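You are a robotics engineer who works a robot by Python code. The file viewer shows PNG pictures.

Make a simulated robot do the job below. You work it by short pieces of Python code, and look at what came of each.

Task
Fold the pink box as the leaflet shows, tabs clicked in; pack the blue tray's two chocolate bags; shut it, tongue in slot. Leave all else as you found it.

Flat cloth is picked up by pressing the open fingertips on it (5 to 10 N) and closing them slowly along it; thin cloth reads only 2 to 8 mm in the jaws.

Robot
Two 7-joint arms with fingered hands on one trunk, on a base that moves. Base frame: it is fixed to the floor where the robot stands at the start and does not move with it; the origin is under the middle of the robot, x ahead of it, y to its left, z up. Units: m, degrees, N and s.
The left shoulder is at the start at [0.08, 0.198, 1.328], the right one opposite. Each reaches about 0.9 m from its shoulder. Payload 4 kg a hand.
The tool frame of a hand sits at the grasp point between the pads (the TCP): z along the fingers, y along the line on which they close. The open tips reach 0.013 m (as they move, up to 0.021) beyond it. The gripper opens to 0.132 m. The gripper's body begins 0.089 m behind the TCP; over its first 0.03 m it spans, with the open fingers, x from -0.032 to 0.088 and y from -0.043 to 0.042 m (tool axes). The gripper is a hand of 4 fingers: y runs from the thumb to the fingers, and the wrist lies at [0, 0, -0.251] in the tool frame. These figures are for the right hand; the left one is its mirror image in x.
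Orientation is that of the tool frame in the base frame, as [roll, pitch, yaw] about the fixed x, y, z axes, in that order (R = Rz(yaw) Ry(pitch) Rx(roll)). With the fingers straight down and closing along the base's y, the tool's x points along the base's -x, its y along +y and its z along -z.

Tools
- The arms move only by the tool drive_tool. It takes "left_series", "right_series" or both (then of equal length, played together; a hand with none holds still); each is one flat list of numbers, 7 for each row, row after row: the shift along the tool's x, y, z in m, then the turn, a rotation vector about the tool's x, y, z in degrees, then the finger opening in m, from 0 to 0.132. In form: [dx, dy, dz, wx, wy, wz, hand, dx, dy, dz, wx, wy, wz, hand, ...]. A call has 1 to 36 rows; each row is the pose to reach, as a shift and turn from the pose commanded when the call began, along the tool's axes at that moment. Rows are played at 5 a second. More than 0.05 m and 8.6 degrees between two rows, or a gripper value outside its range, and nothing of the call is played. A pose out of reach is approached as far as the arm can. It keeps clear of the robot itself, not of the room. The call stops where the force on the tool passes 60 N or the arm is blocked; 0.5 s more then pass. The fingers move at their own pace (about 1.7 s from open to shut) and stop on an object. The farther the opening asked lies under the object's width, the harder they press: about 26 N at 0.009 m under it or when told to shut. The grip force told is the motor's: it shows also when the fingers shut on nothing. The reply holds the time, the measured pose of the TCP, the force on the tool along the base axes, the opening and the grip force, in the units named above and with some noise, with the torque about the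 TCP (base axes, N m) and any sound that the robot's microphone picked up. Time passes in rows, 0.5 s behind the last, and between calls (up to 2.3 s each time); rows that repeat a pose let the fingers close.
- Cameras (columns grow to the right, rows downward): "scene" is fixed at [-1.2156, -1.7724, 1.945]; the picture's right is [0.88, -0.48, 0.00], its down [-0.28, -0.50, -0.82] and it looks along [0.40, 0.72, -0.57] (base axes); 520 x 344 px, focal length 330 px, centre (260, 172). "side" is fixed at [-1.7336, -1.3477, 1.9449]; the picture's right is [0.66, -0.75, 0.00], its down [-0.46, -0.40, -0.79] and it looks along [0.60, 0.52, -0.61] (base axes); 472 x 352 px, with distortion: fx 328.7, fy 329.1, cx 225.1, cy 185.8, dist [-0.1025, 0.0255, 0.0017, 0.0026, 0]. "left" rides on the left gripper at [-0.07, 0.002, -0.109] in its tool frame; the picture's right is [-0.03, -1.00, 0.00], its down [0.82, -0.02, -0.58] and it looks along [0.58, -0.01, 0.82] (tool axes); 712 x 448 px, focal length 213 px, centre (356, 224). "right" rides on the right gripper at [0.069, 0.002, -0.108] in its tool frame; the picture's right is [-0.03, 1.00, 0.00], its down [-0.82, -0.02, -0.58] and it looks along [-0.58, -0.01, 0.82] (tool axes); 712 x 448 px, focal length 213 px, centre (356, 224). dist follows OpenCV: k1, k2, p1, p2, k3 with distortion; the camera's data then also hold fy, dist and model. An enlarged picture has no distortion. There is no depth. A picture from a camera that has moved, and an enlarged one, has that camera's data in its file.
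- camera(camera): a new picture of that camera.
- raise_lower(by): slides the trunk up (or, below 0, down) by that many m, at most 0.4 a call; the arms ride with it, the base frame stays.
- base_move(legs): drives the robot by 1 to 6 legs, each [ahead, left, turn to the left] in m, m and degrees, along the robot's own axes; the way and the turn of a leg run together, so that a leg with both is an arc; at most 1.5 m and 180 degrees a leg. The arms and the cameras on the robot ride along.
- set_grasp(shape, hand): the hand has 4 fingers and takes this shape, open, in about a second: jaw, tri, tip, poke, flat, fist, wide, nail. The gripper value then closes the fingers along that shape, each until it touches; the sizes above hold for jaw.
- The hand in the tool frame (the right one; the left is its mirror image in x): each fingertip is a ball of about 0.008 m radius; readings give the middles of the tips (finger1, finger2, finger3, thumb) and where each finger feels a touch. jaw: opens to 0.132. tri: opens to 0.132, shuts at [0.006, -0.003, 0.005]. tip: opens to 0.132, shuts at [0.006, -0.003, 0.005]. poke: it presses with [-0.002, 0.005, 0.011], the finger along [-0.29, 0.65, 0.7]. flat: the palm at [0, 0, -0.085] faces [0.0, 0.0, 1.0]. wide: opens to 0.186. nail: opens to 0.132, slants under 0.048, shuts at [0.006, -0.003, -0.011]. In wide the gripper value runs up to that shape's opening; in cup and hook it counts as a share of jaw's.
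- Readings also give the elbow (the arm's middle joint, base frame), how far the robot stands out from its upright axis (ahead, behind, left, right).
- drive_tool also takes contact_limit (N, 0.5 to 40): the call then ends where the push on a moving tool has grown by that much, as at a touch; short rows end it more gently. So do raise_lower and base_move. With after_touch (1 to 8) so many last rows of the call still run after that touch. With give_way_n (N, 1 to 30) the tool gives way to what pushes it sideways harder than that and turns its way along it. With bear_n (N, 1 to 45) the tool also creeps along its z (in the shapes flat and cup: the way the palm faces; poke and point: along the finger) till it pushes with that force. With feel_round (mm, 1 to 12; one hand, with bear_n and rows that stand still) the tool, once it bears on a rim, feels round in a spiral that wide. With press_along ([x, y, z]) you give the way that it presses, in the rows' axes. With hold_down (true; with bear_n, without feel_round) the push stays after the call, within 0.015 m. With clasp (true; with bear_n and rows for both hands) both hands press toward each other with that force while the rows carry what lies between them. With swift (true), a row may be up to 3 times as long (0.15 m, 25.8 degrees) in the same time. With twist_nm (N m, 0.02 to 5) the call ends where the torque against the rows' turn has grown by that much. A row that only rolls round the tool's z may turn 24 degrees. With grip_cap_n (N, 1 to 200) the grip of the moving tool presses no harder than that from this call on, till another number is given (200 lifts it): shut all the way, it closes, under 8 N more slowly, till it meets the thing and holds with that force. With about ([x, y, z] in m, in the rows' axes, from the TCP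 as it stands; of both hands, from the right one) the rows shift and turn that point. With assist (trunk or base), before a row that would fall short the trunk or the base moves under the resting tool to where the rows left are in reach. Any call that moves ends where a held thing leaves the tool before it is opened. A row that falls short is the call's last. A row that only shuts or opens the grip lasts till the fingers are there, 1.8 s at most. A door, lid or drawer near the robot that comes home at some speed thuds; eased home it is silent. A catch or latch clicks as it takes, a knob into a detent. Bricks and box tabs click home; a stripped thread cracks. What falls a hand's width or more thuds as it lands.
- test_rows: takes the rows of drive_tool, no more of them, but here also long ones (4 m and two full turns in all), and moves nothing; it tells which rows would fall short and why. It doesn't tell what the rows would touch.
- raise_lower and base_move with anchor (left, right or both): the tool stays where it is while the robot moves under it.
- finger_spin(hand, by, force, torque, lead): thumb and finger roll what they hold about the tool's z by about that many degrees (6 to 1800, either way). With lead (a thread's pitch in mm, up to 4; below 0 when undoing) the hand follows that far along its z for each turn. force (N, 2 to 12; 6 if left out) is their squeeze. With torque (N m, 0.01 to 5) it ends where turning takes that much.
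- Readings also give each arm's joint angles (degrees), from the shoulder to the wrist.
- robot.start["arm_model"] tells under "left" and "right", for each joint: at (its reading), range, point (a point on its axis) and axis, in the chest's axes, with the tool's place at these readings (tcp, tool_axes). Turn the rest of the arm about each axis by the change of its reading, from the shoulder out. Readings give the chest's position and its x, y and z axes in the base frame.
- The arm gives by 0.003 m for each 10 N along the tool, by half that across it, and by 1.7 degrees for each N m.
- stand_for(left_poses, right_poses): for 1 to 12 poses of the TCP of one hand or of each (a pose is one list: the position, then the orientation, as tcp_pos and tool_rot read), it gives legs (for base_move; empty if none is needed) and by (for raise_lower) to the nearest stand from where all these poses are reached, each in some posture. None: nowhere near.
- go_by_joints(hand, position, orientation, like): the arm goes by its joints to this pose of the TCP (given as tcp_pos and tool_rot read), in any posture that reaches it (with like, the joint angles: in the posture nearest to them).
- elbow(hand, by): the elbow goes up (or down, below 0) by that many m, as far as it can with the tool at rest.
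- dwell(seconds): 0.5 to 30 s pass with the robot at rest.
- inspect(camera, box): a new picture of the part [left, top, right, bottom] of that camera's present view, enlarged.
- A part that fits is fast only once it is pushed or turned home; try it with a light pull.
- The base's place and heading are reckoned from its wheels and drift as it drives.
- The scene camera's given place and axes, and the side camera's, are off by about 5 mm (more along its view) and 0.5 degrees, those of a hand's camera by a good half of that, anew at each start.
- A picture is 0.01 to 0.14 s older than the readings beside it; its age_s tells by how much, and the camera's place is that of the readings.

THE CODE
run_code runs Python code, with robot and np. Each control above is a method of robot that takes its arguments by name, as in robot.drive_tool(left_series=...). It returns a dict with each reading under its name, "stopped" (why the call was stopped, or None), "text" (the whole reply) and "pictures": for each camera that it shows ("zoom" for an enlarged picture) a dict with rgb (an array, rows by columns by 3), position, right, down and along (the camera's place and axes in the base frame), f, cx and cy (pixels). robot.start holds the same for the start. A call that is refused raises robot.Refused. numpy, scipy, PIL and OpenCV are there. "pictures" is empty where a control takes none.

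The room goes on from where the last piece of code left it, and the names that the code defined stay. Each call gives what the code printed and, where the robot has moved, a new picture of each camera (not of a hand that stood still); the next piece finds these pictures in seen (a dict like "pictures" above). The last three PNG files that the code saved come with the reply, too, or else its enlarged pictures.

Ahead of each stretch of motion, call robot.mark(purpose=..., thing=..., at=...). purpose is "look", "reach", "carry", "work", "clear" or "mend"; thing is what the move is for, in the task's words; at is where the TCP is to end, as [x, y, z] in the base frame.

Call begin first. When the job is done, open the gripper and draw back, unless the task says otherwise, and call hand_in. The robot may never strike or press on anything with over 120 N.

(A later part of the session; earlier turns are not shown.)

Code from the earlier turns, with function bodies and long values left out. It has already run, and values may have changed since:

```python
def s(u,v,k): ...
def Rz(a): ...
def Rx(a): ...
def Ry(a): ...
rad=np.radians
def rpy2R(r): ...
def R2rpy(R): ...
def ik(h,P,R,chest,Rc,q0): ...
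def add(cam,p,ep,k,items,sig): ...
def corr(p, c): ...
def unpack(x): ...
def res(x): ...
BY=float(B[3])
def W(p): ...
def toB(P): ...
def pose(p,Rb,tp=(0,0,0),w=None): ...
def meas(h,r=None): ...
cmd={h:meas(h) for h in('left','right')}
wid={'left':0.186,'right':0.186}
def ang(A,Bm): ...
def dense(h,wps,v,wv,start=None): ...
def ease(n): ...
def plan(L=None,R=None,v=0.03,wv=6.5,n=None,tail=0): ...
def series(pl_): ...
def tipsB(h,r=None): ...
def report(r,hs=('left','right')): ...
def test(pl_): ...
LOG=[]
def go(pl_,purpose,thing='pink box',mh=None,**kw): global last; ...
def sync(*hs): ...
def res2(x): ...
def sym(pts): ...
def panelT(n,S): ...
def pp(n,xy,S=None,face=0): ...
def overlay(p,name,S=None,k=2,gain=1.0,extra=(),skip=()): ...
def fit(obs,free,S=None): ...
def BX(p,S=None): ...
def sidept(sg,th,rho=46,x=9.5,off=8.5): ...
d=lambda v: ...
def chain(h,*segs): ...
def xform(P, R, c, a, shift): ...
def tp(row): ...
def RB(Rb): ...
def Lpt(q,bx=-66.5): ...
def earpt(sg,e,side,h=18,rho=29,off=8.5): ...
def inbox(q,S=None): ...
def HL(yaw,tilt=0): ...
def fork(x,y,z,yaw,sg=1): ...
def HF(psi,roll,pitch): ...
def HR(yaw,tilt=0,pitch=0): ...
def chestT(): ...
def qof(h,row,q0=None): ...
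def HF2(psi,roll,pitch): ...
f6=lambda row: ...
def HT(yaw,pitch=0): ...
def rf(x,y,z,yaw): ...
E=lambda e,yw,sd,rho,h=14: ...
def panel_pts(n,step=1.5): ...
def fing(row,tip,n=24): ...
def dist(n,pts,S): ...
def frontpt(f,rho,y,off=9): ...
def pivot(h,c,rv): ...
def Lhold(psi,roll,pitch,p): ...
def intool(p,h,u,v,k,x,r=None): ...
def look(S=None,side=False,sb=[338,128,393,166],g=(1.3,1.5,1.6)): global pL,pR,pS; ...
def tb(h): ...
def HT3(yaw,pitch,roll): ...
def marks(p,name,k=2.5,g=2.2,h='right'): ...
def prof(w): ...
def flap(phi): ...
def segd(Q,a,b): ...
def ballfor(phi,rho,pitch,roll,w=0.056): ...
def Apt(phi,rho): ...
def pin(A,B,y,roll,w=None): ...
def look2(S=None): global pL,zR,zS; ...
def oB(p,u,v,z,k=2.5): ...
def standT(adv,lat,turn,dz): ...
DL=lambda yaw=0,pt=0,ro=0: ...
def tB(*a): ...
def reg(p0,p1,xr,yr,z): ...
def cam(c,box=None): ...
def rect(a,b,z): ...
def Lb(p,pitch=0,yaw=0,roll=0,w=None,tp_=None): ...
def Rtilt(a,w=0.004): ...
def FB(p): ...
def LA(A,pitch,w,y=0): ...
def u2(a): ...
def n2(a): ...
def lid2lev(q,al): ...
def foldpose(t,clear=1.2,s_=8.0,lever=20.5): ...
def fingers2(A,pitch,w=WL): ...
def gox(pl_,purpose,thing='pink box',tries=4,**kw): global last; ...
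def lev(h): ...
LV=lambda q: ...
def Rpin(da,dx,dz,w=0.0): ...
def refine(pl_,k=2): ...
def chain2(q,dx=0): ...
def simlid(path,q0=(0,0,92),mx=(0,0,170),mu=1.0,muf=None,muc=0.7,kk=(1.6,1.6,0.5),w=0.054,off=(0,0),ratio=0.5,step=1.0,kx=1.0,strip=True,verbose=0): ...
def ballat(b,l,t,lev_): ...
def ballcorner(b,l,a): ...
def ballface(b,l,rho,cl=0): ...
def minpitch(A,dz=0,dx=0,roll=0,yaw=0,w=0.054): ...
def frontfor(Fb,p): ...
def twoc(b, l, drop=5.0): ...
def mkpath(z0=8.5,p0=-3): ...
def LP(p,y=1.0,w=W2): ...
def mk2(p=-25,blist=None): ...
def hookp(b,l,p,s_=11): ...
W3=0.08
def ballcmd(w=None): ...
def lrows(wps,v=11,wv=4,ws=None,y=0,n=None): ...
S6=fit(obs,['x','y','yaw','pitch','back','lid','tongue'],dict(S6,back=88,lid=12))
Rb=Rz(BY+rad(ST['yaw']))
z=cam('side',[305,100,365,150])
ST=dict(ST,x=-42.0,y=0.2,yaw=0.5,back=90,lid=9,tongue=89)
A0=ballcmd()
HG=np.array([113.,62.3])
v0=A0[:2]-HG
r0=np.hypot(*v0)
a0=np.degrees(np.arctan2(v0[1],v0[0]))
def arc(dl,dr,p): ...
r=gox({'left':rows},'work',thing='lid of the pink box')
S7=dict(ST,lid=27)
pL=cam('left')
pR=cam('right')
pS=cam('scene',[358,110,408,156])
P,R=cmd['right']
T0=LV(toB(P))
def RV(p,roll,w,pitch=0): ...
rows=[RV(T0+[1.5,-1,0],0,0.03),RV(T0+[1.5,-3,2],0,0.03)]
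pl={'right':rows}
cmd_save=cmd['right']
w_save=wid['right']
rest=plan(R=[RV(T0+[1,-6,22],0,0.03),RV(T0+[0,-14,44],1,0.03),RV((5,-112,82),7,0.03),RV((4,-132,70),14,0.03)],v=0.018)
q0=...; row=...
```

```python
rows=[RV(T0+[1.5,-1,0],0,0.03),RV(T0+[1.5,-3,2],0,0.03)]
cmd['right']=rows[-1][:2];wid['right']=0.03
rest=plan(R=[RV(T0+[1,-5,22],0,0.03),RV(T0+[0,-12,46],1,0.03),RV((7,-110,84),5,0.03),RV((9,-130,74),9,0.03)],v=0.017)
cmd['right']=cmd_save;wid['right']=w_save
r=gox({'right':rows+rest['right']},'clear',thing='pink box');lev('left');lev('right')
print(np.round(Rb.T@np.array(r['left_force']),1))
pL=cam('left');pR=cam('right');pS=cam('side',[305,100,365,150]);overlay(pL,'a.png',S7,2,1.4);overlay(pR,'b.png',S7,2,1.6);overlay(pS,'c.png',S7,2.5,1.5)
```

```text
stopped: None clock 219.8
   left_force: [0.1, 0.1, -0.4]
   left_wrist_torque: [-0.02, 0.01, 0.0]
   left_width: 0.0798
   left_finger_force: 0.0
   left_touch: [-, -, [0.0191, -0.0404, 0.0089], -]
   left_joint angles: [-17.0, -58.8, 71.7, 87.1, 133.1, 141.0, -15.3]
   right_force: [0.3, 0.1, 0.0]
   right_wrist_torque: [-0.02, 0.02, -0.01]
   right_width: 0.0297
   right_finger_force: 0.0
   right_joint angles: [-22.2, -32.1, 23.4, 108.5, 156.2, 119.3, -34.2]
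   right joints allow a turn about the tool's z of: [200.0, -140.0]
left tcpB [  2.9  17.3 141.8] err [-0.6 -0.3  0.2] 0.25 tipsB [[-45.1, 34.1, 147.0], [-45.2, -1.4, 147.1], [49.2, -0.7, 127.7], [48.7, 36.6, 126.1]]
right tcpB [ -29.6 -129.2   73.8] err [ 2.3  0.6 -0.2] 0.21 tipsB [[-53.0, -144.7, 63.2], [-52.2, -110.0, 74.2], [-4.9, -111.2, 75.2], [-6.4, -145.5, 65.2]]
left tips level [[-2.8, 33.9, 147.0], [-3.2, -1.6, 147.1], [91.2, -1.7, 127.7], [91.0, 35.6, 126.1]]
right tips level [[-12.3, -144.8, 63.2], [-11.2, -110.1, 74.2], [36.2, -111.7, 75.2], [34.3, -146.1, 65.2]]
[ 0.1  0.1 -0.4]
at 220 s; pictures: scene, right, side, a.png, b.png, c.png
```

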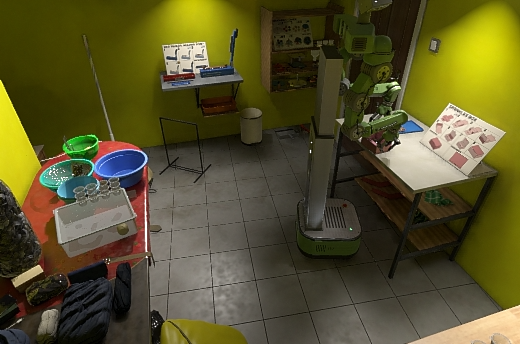

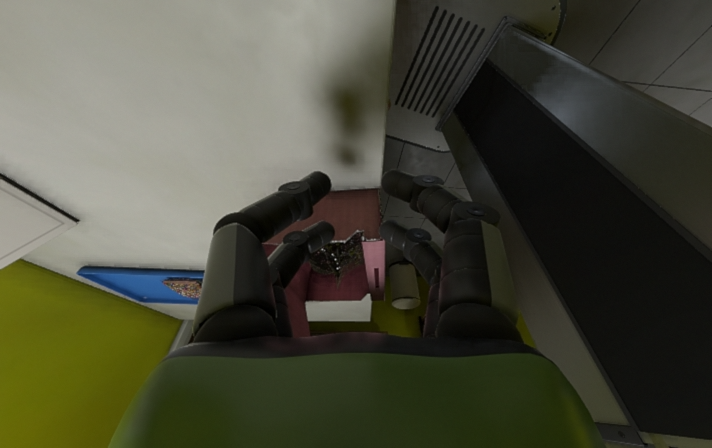

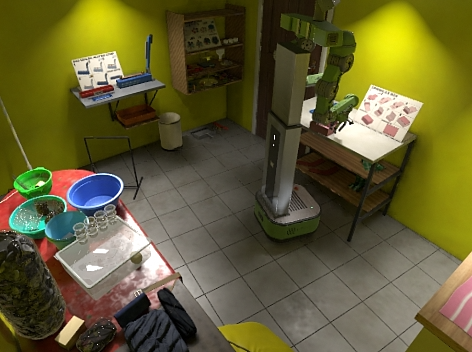

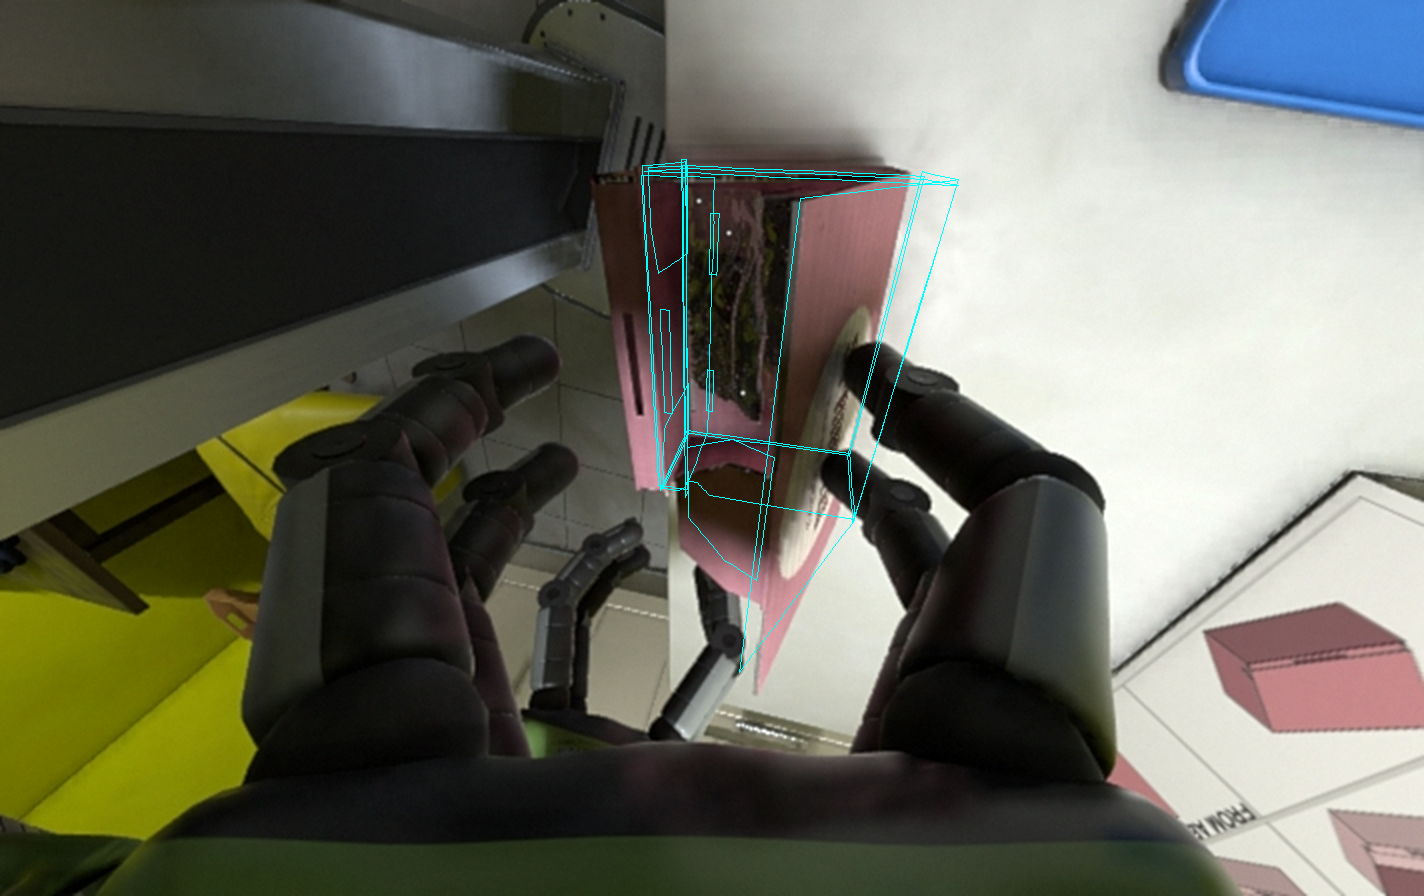

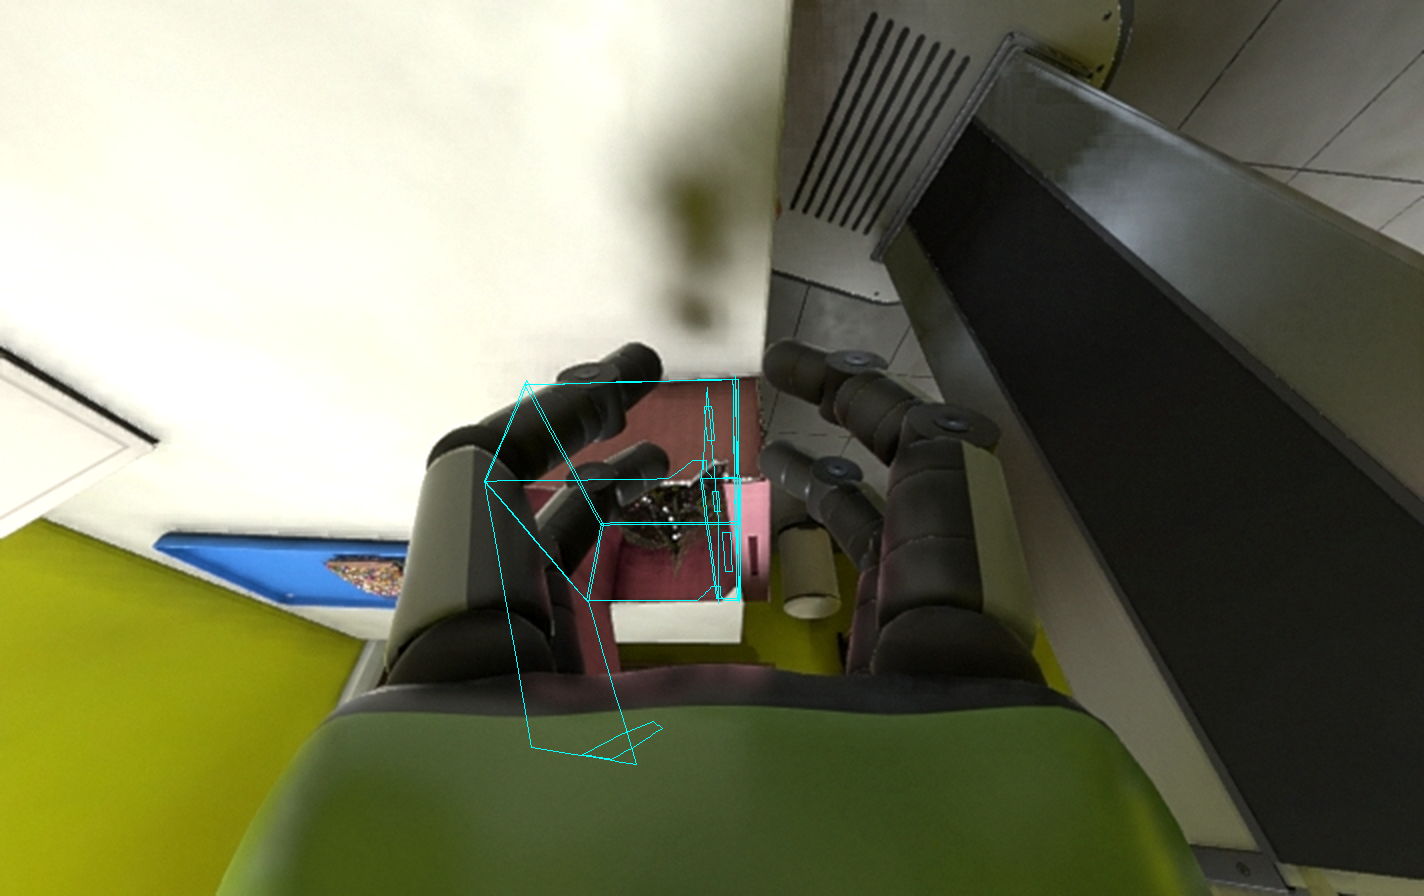

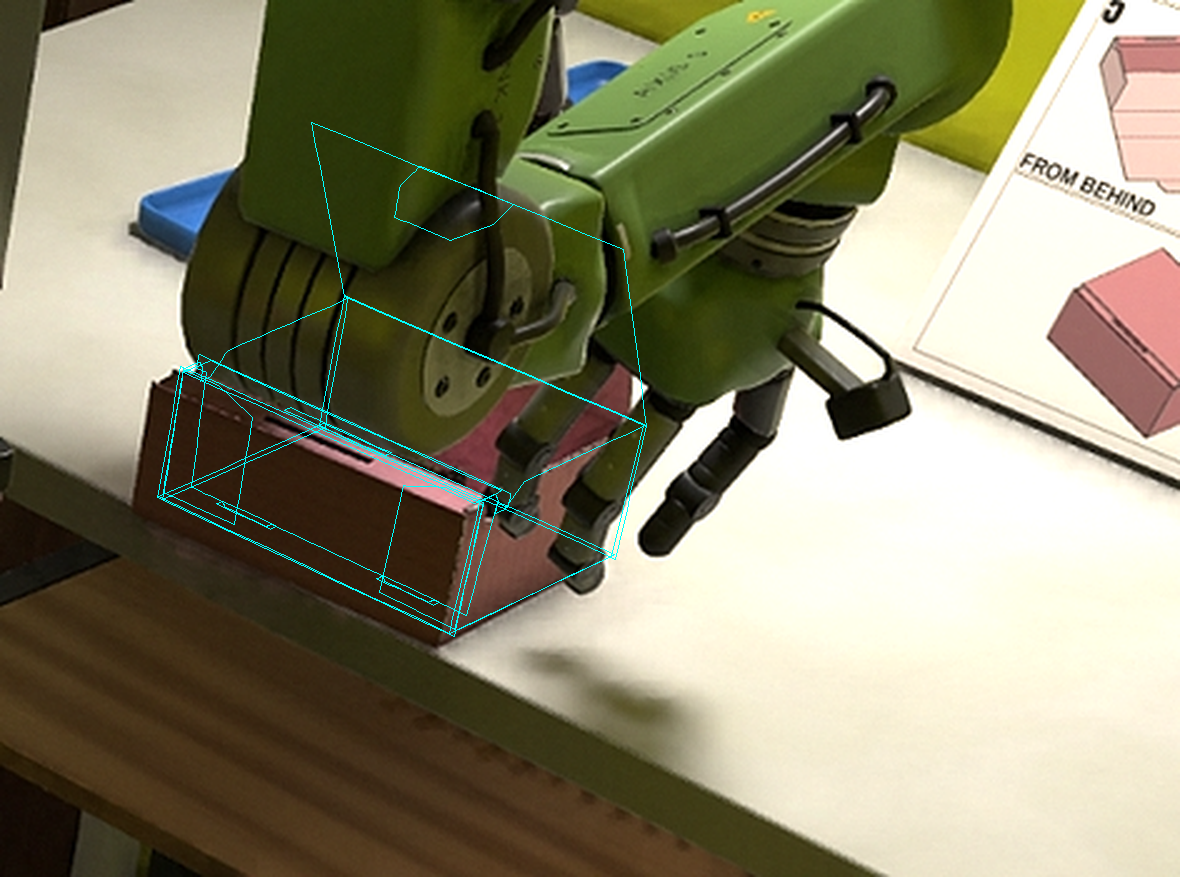

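```python
obs=[(pL,2,'lid',(283.2,-80),756,693,0.5),(pL,2,'lid',(283.2,80),799,200,0.5),(pL,2,'front',(-63,80),592,180,1),(pL,2,'lid',(176.5,80),907,174,1),
(pL,2,'strip',(-70.5,26.7),628,314,1),(pL,2,'strip',(-70.5,-26.7),640,414,1),(pL,2,'tongue',(311.5,-14.3),680,553,1),
(pS,2.5,'front',(0,-80),440,644,1),(pS,2.5,'front',(-63,-80),464,510,1),(pS,2.5,'front',(-63,80),152,383,1),(pS,2.5,'front',(0,80),133,508,1),
(pR,2,'strip',(-70.5,26.7),755,576,1),(pR,2,'strip',(-70.5,-26.7),754,536,1),(pR,2,'front',(0,-80),758,377,1)]
S8=fit(obs,['x','y','yaw','pitch','back','lid'],dict(S7,x=-54,lid=13))
R_,t_=panelT('lid',S8);print('ball in lid frame',(tipsB('left')[2]-t_)@R_)
overlay(pL,'a.png',S8,2,1.4);overlay(pS,'c.png',S8,2.5,1.5)
z=cam('scene',[358,118,408,160]);overlay(z,'b.png',S8,2.5,1.5)
```

```text
{'x': -56.5, 'y': -2.9, 'yaw': 3.0, 'pitch': -0.1, 'back': 90.8, 'lid': 15.7} res px [-0.3  1.8  0.3 -0.3 -0.1 -3.3  0.4 -1.5  0.8  0.1  1.2  1.3 -1.2 -0.5
 -0.2  2.1  1.7  1.8  1.2 -0.3 -0.2  2.3 -0.2 -1.  -0.7 -0.9  2.2 -3.4]
ball in lid frame [240.8528  -3.3566 -13.7411]
at 220 s; pictures: a.png, c.png, b.png
```

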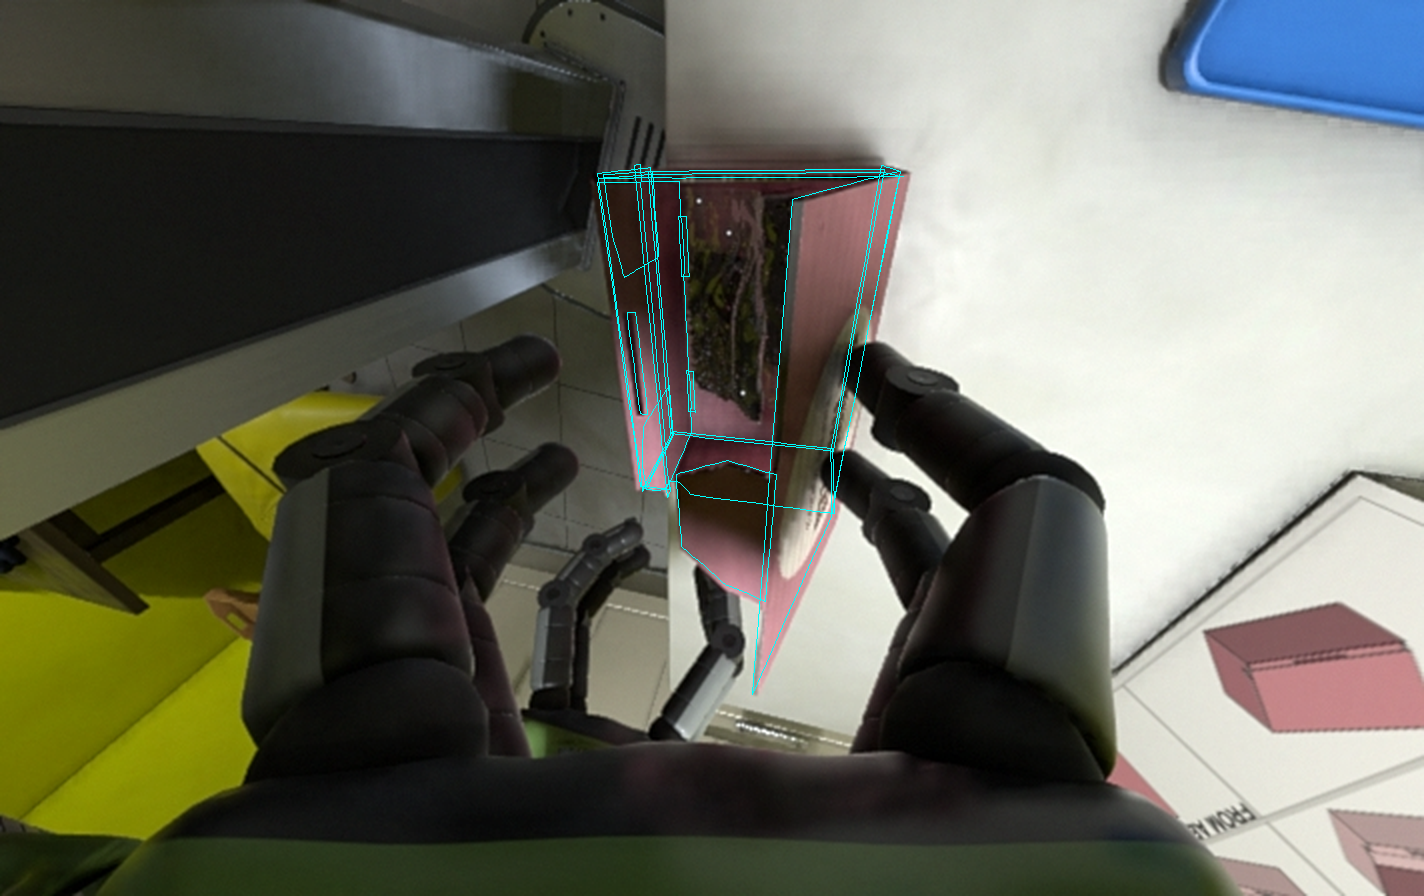

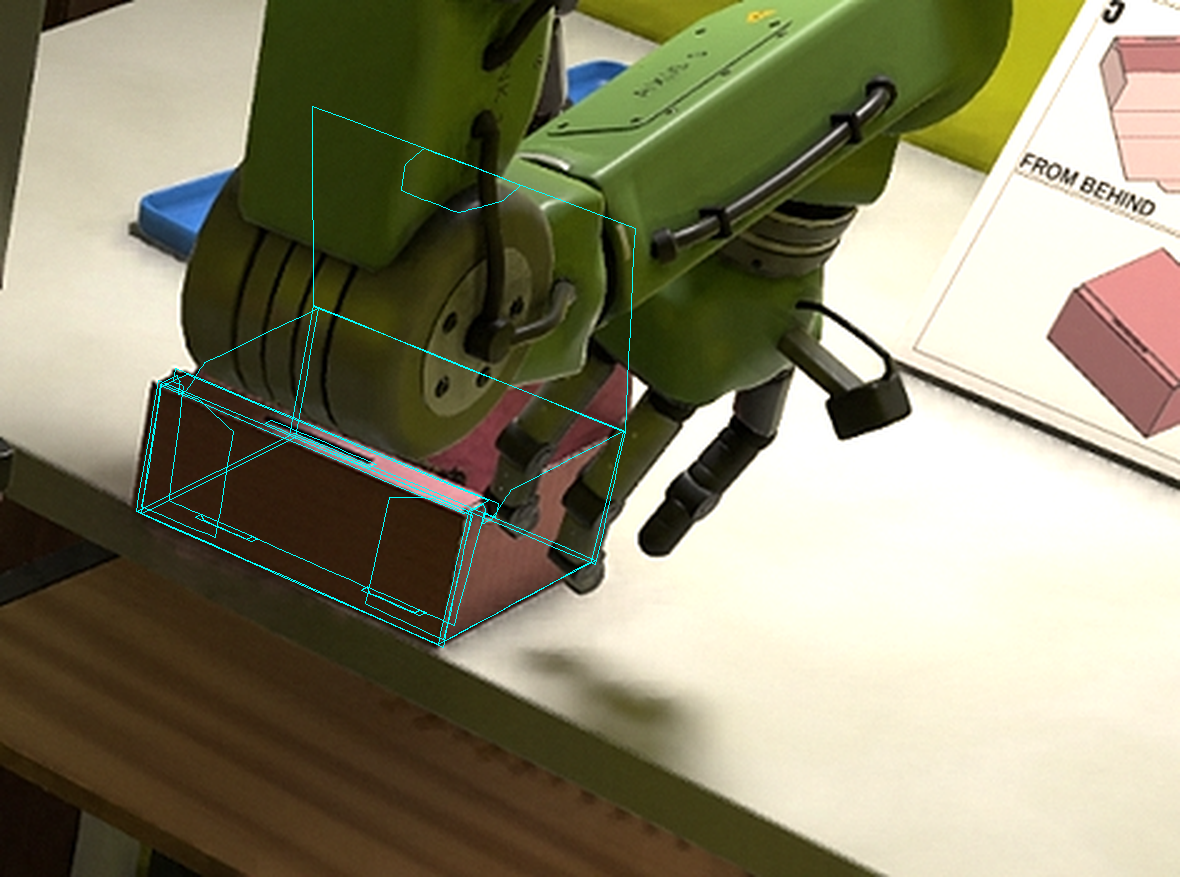

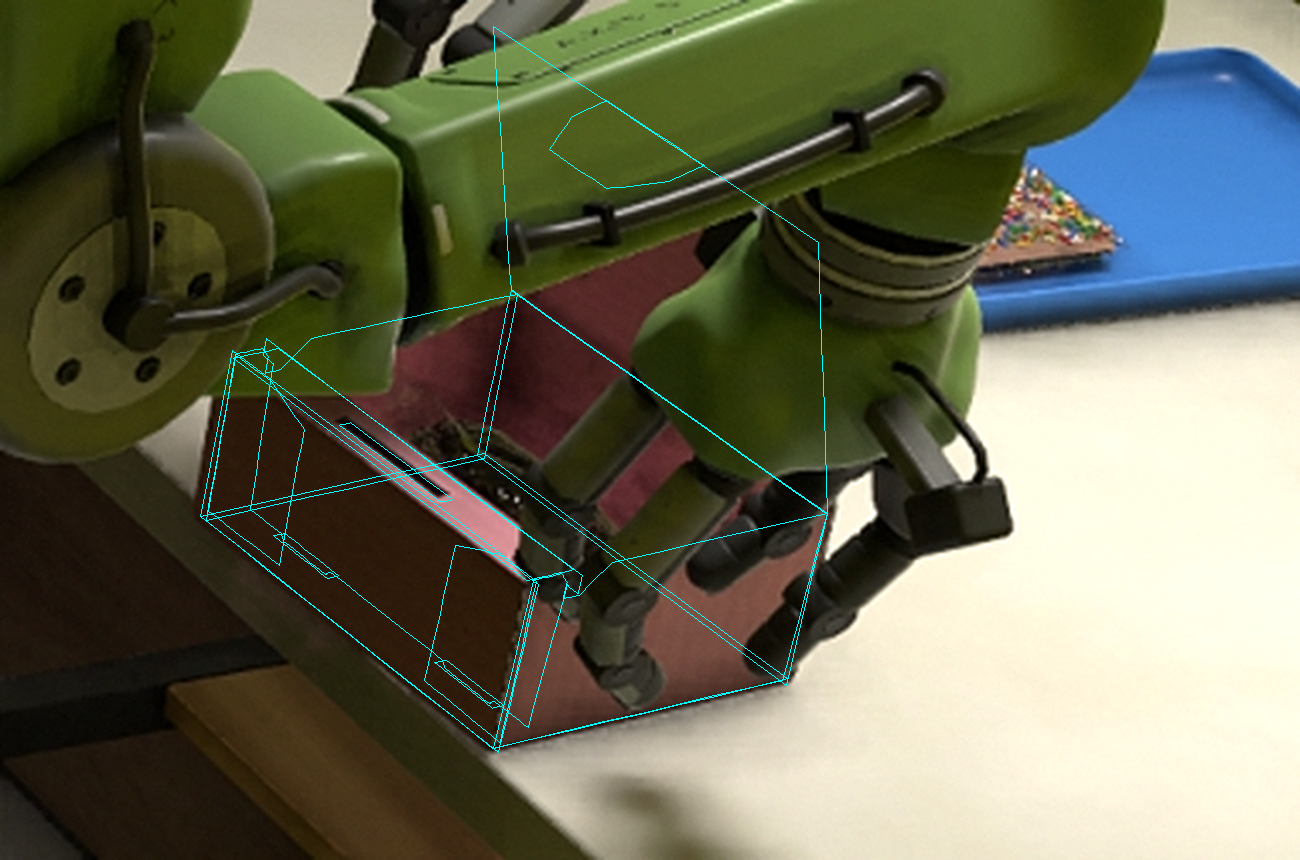

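```python
ST=dict(ST,x=S8['x'],y=S8['y'],yaw=S8['yaw'],back=90.5,lid=15.7);Rb=Rz(BY+rad(ST['yaw']))
sync('left','right');lev('left');lev('right')
Rr=cmd['right'][1];print(np.round(Rb.T@Rr,2))
def RS(p,yaw,roll,w):
    Rn=Rb@Rz(rad(yaw))@Rx(rad(roll))@Rb.T@Rr
    return (W(FB(p))-Rn@np.array([-18,w*500+8,5.2])/1000,Rn,w)
def handpts(row):
    w=row[2];pr=prof(w+0.010);Q=[]
    for sx in(-18,18):
        for sy in(-1,1): Q+=[(sx,sy*y,z,r_+2) for y,z,r_ in pr]
    Q+=[(x,y,z,5) for x in(-32,0,32) for y in(-40,0,40) for z in(-90,-120,-150)]
    Q=np.array(Q);return np.array([LV(toB(row[0]+row[1]@q[:3]/1000)) for q in Q]),Q[:,3]
for yaw,roll,w in [(-22,0,0.054),(-25,-4,0.054),(-30,-4,0.045)]:
    row=RS((-9.5,-66,38),yaw,roll,w);X,rr=handpts(row)
    ins=(X[:,0]+rr>-1.25)&(np.hypot(X[:,0]-113,np.maximum(X[:,2]-62,0))-rr<116)
    ins[:45*0]=False
    sel=ins&(X[:,0]>5)
    q,e=qof('right',row);print(yaw,roll,w,np.round(q),round(e,1),'max y in lid sweep',np.round((X[sel,1]+rr[sel]).max(),1),'cam',np.round(LV(toB(row[0]+row[1]@np.array([0.069,0.002,-0.108])))),'minz',np.round((X[:,2]-rr).min()))
    q,e=qof('right',RS((18,-66,38),yaw,roll,w));print('   pushed',np.round(q),round(e,1))
A0=ballcmd();print(A0)
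for A,p in [((57+26,87),10),((50+26,72),10),((57+26,87),14),((65+26,98),8)]:
    q,e=qof('left',LP((*A,p),y=-3,w=W3));print(A,p,np.round(q),round(e,1))
```

```text
left tips level [[13.4, 36.4, 147.0], [11.4, 1.0, 147.1], [105.7, -3.4, 127.7], [107.2, 33.9, 126.1]]
right tips level [[-4.0, -141.8, 63.2], [-1.3, -107.2, 74.2], [45.9, -110.8, 75.2], [42.6, -145.1, 65.2]]
[[-0.07 -1.    0.05]
 [-0.96  0.08  0.28]
 [-0.29 -0.03 -0.96]]
-22 0 0.054 [-33. -33.  17. 109. 163.  98.   6.] 0.0 max y in lid sweep -87.7 cam [ -34. -183.  122.] minz 19.0
   pushed [-32. -29.  17. 106. 162. 100.   4.] 0.0
-25 -4 0.054 [-37. -32.  17. 109. 157. 101.  12.] 0.0 max y in lid sweep -90.7 cam [ -37. -176.  130.] minz 21.0
   pushed [-36. -28.  18. 106. 156. 103.  10.] 0.0
-30 -4 0.045 [-39. -34.  16. 111. 156.  99.  20.] 0.0 max y in lid sweep -90.8 cam [ -51. -171.  130.] minz 21.0
   pushed [-37. -29.  17. 107. 156. 101.  17.] 0.0
[105.5187 126.7089 -12.1106  -2.8516]
(83, 87) 10 [-46. -61.  51. 101. 137. 106.  35.] 0.0
(76, 72) 10 [-48. -60.  50. 100. 138. 104.  39.] 0.0
(83, 87) 14 [-51. -61.  50. 102. 134. 104.  42.] 0.0
(91, 98) 8 [-40. -61.  53. 102. 137. 110.  27.] 0.0
at 220 s; pictures: none, as the robot has not moved
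```

```python
pl=plan(R=[RS((-19,-100,60),-10,-1,0.054),RS((-19,-74,43),-21,-3,0.054),RS((-10.5,-66,38),-22,-3,0.054)],v=0.016,wv=5)
pl['right']=[(P_,R__,0.054) for P_,R__,_ in pl['right']]
print(len(pl['right']))
r=gox(pl,'reach',thing='pink box');lev('right')
HG=np.array([114.0,62.3]);v0=A0[:2]-HG;r0=np.hypot(*v0);a0=np.degrees(np.arctan2(v0[1],v0[0]));print(r0,a0)
n=13;E_=np.clip(ease(n),0,1);PUSH=26;DL_=49
rowsL=[];rowsR=[]
for f_ in E_:
    sh=PUSH*min(1,f_*1.25);dl=DL_*f_;p=A0[2]+(8-A0[2])*f_
    A=HG+(r0-8*rad(dl-(p-A0[2]))-1.5*f_)*u2(a0+dl)+[sh,0]
    rowsL.append(LP((*A,p),y=A0[3],w=W3));rowsR.append(RS((-9.25+sh,-66,38),-22,-3,0.054))
r=gox({'left':rowsL,'right':rowsR},'work',thing='lid of the pink box',mh='left');lev('left');lev('right')
print(np.round(Rb.T@np.array(r['left_force']),1),np.round(Rb.T@np.array(r['right_force']),1))
S9=dict(ST,x=ST['x']+PUSH*np.cos(rad(3)),y=ST['y']+PUSH*np.sin(rad(3)),lid=15.7+DL_)
pL=cam('left');pR=cam('right');pS=cam('side',[305,100,365,150]);overlay(pL,'a.png',S9,2,1.4);overlay(pR,'b.png',S9,2,1.6);overlay(pS,'c.png',S9,2.5,1.5)
```

```text
7
stopped: None clock 221.6
   left_force: [-0.3, 0.0, 1.1]
   left_wrist_torque: [-0.01, 0.0, 0.01]
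   left_width: 0.0799
   left_finger_force: 0.1
   left_touch: [-, -, [0.0192, -0.0416, 0.008], -]
   left_joint angles: [-17.0, -58.8, 71.7, 87.1, 133.1, 141.0, -15.3]
   right_force: [-0.6, 0.4, 0.8]
   right_wrist_torque: [0.02, 0.03, 0.0]
   right_width: 0.0533
   right_finger_force: 0.0
   right_joint angles: [-36.5, -32.7, 16.5, 110.0, 158.3, 100.6, 8.7]
   right joints allow a turn about the tool's z of: [160.0, -180.0]
left tcpB [  3.2  17.3 141.8] err [ 0.2 -0.1  0. ] 0.0 tipsB [[-44.9, 34.1, 147.0], [-45.0, -1.4, 147.1], [49.4, -0.8, 127.7], [48.9, 36.5, 126.1]]
right tcpB [ -39.8 -100.7   40.9] err [-0.8 -0.1  1. ] 0.11 tipsB [[-78.1, -101.9, 30.3], [-63.5, -69.5, 39.8], [-0.8, -97.3, 41.1], [-13.7, -129.7, 32.7]]
right tips level [[-26.7, -97.7, 30.3], [-10.5, -66.1, 39.8], [50.7, -97.2, 41.1], [36.2, -128.8, 32.7]]
64.96494970508112 97.50147476846831
stopped: None clock 224.6
   left_force: [0.3, -0.4, 0.4]
   left_wrist_torque: [-0.05, -0.1, -0.05]
   left_width: 0.0799
   left_finger_force: 0.0
   left_touch: [-, -, [0.0187, -0.0439, 0.0109], -]
   left_joint angles: [-41.1, -53.4, 40.5, 110.2, 134.4, 115.0, 25.1]
   right_force: [-1.1, -1.1, 0.0]
   right_wrist_torque: [0.02, 0.04, 0.03]
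   right_width: 0.0531
   right_finger_force: 0.1
   right_touch: [-, [-0.0218, 0.0293, 0.0074], -, -]
   right_joint angles: [-34.9, -30.7, 21.8, 103.5, 158.0, 102.1, 6.4]
   left joints allow a turn about the tool's z of: [200.0, -150.0]
   right joints allow a turn about the tool's z of: [160.0, -180.0]
left tcpB [-14.7  14.7  93.5] err [ 0.5  0.3 -0.1] 0.38 tipsB [[-62.3, 29.5, 81.9], [-60.8, -6.0, 81.5], [34.4, -1.2, 96.1], [32.7, 36.1, 94.9]]
right tcpB [-14.6 -99.8  39.1] err [-2.8 -0.7 -0.8] 0.3 tipsB [[-52.8, -101.2, 28.6], [-38.4, -68.6, 36.1], [24.4, -96.3, 39.2], [11.7, -128.7, 30.8]]
left tips level [[-4.0, 32.7, 81.9], [-4.4, -2.8, 81.5], [90.9, -3.0, 96.1], [91.2, 34.3, 94.9]]
right tips level [[-1.5, -98.3, 28.6], [14.7, -66.5, 36.1], [76.0, -97.5, 39.2], [61.6, -129.2, 30.8]]
[ 0.4 -0.3  0.4] [-0.9 -1.3  0. ]
at 225 s; pictures: scene, right, left, side, a.png, b.png, c.png
```

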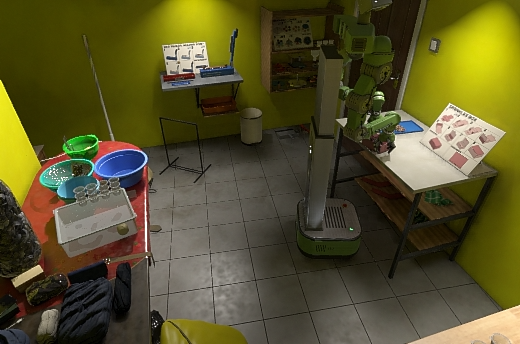

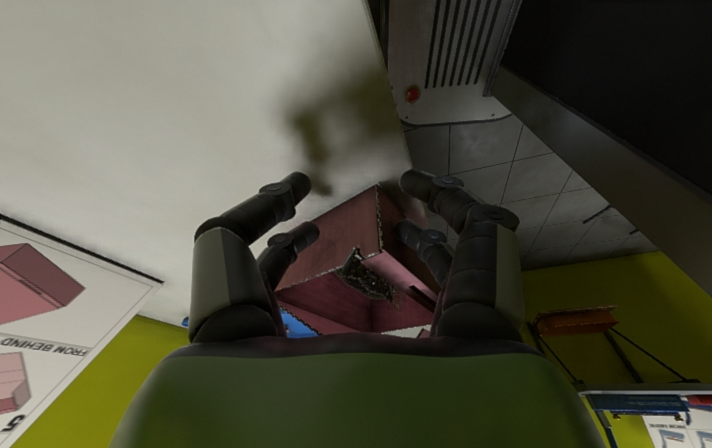

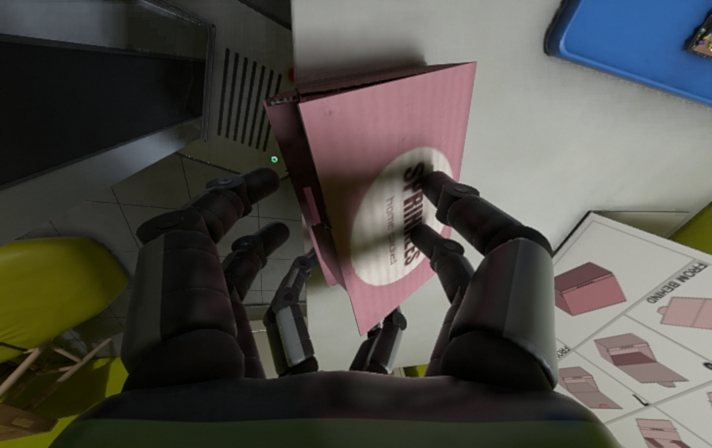

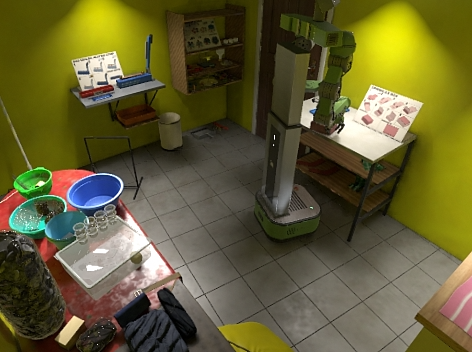

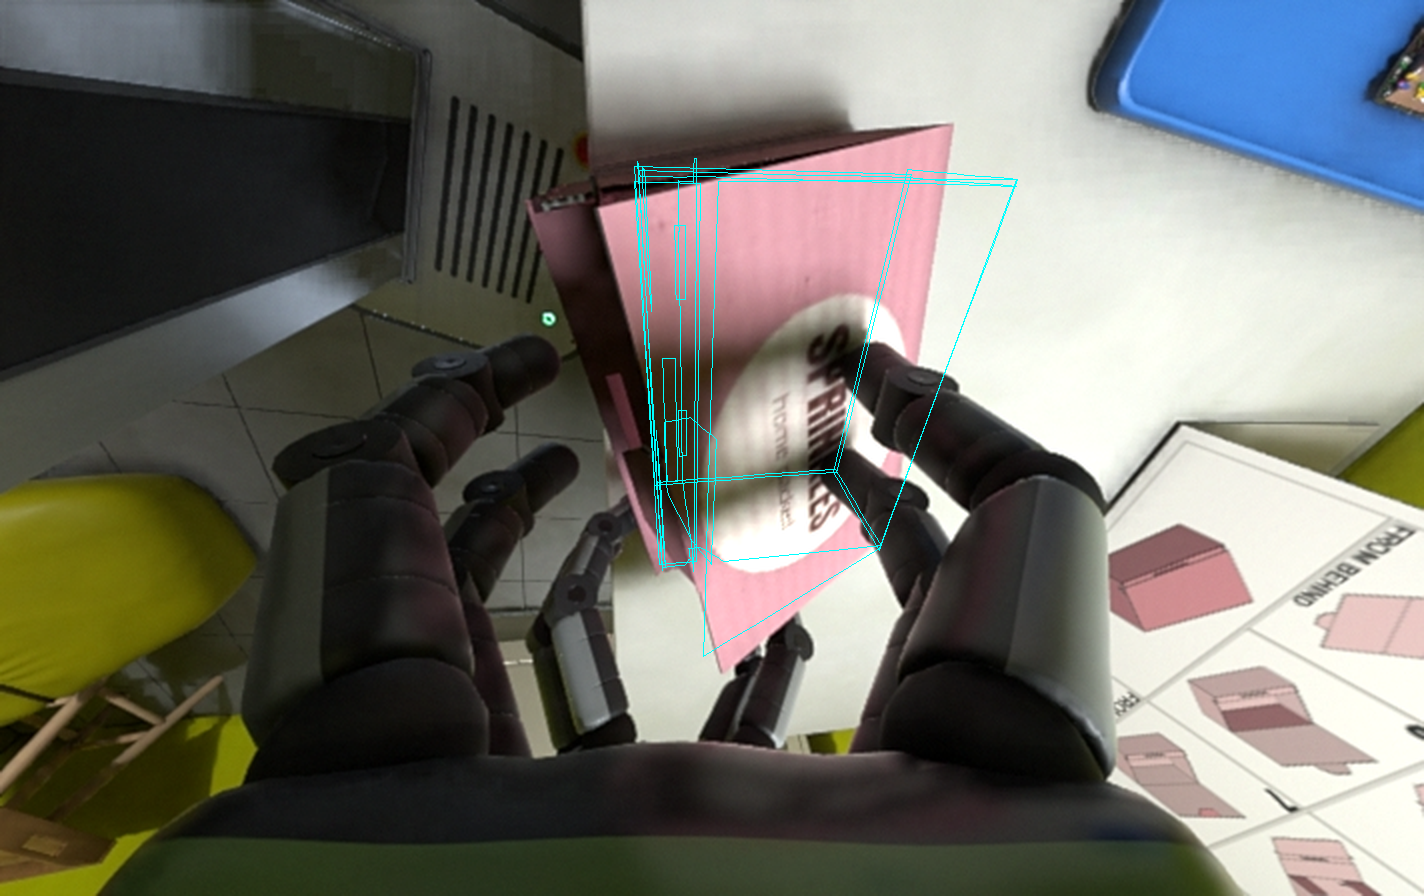

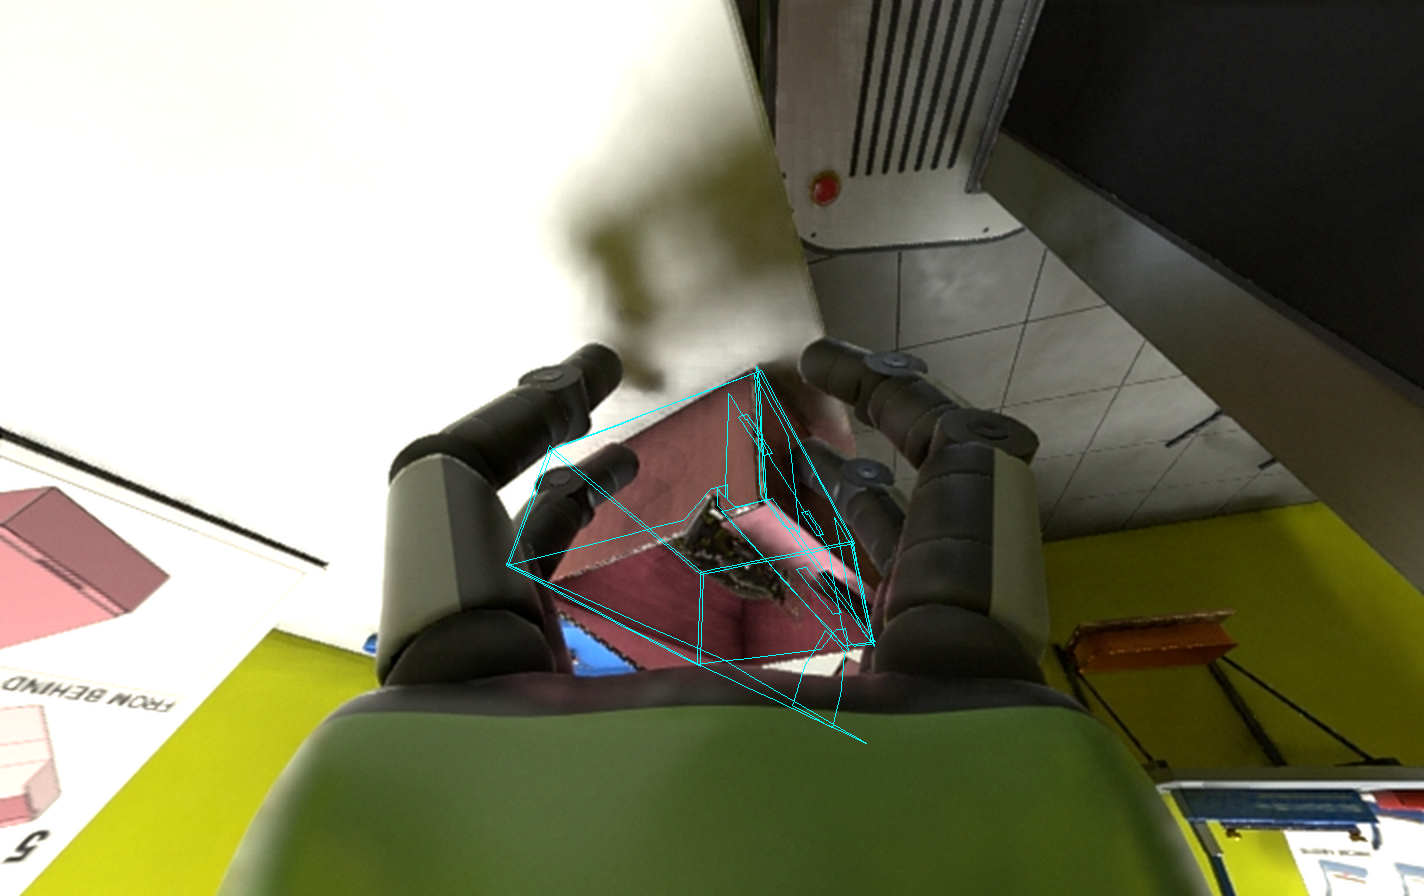

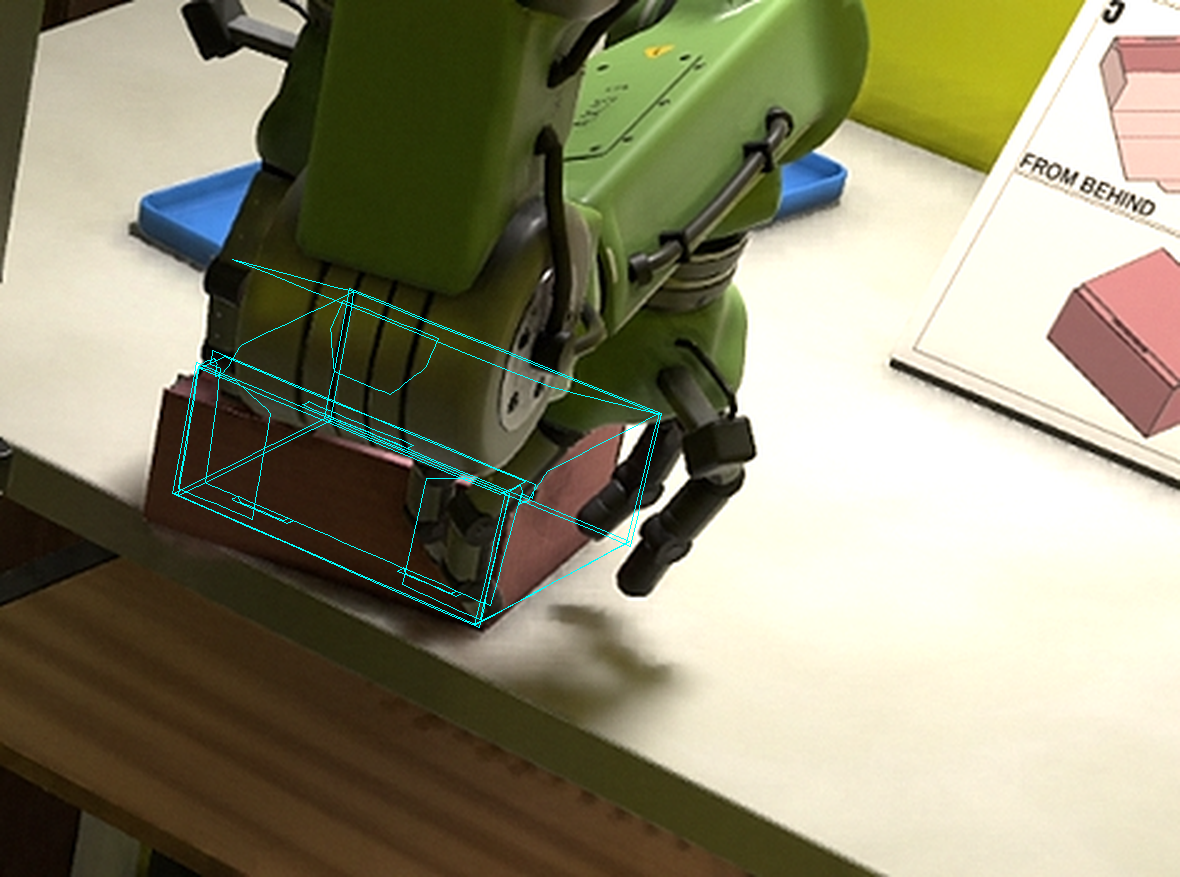

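```python
obs=[(pL,2,'lid',(283.2,-80),721,673,1),(pL,2,'lid',(283.2,80),599,208,1),(pL,2,'front',(-63,80),527,203,1),(pL,2,'lid',(176.5,80),952,125,1),
(pS,2.5,'front',(0,-80),481,631,1),(pS,2.5,'front',(-63,80),163,390,1),(pS,2.5,'front',(0,80),147,520,1),
(pR,2,'front',(0,-80),757,367,1),(pR,2,'front',(-63,-80),768,501,1)]
S9=fit(obs,['x','y','yaw','back','lid'],dict(S9,yaw=16,x=-45,lid=58,pitch=0))
R_,t_=panelT('lid',S9);print('ball in lid frame',(tipsB('left')[2]-t_)@R_)
overlay(pL,'a.png',S9,2,1.4)
z=cam('left',[255,130,375,300]);overlay(z,'b.png',S9,2,2.2)
z3=cam('right',[350,230,470,350]);overlay(z3,'c.png',S9,2,2.2)
print([np.round(pp('base',c,S9),0) for c in [(0,80),(0,-80),(113,80),(113,-80)]])
```

```text
{'x': -43.1, 'y': -7.9, 'yaw': 12.8, 'back': 89.5, 'lid': 61.9} res px [-0.1  2.3 -1.7 -1.1  0.7 -2.7  2.7 -1.5  2.3  0.8  2.  -0.8 -0.9 -0.2
 -0.5 -5.2 -1.7 -6.3]
ball in lid frame [224.7596 -10.6011 -13.5275]
[array([-61.,  70.,   0.]), array([-25., -86.,   0.]), array([49., 95.,  0.]), array([ 85., -61.,   0.])]
at 225 s; pictures: a.png, b.png, c.png
```

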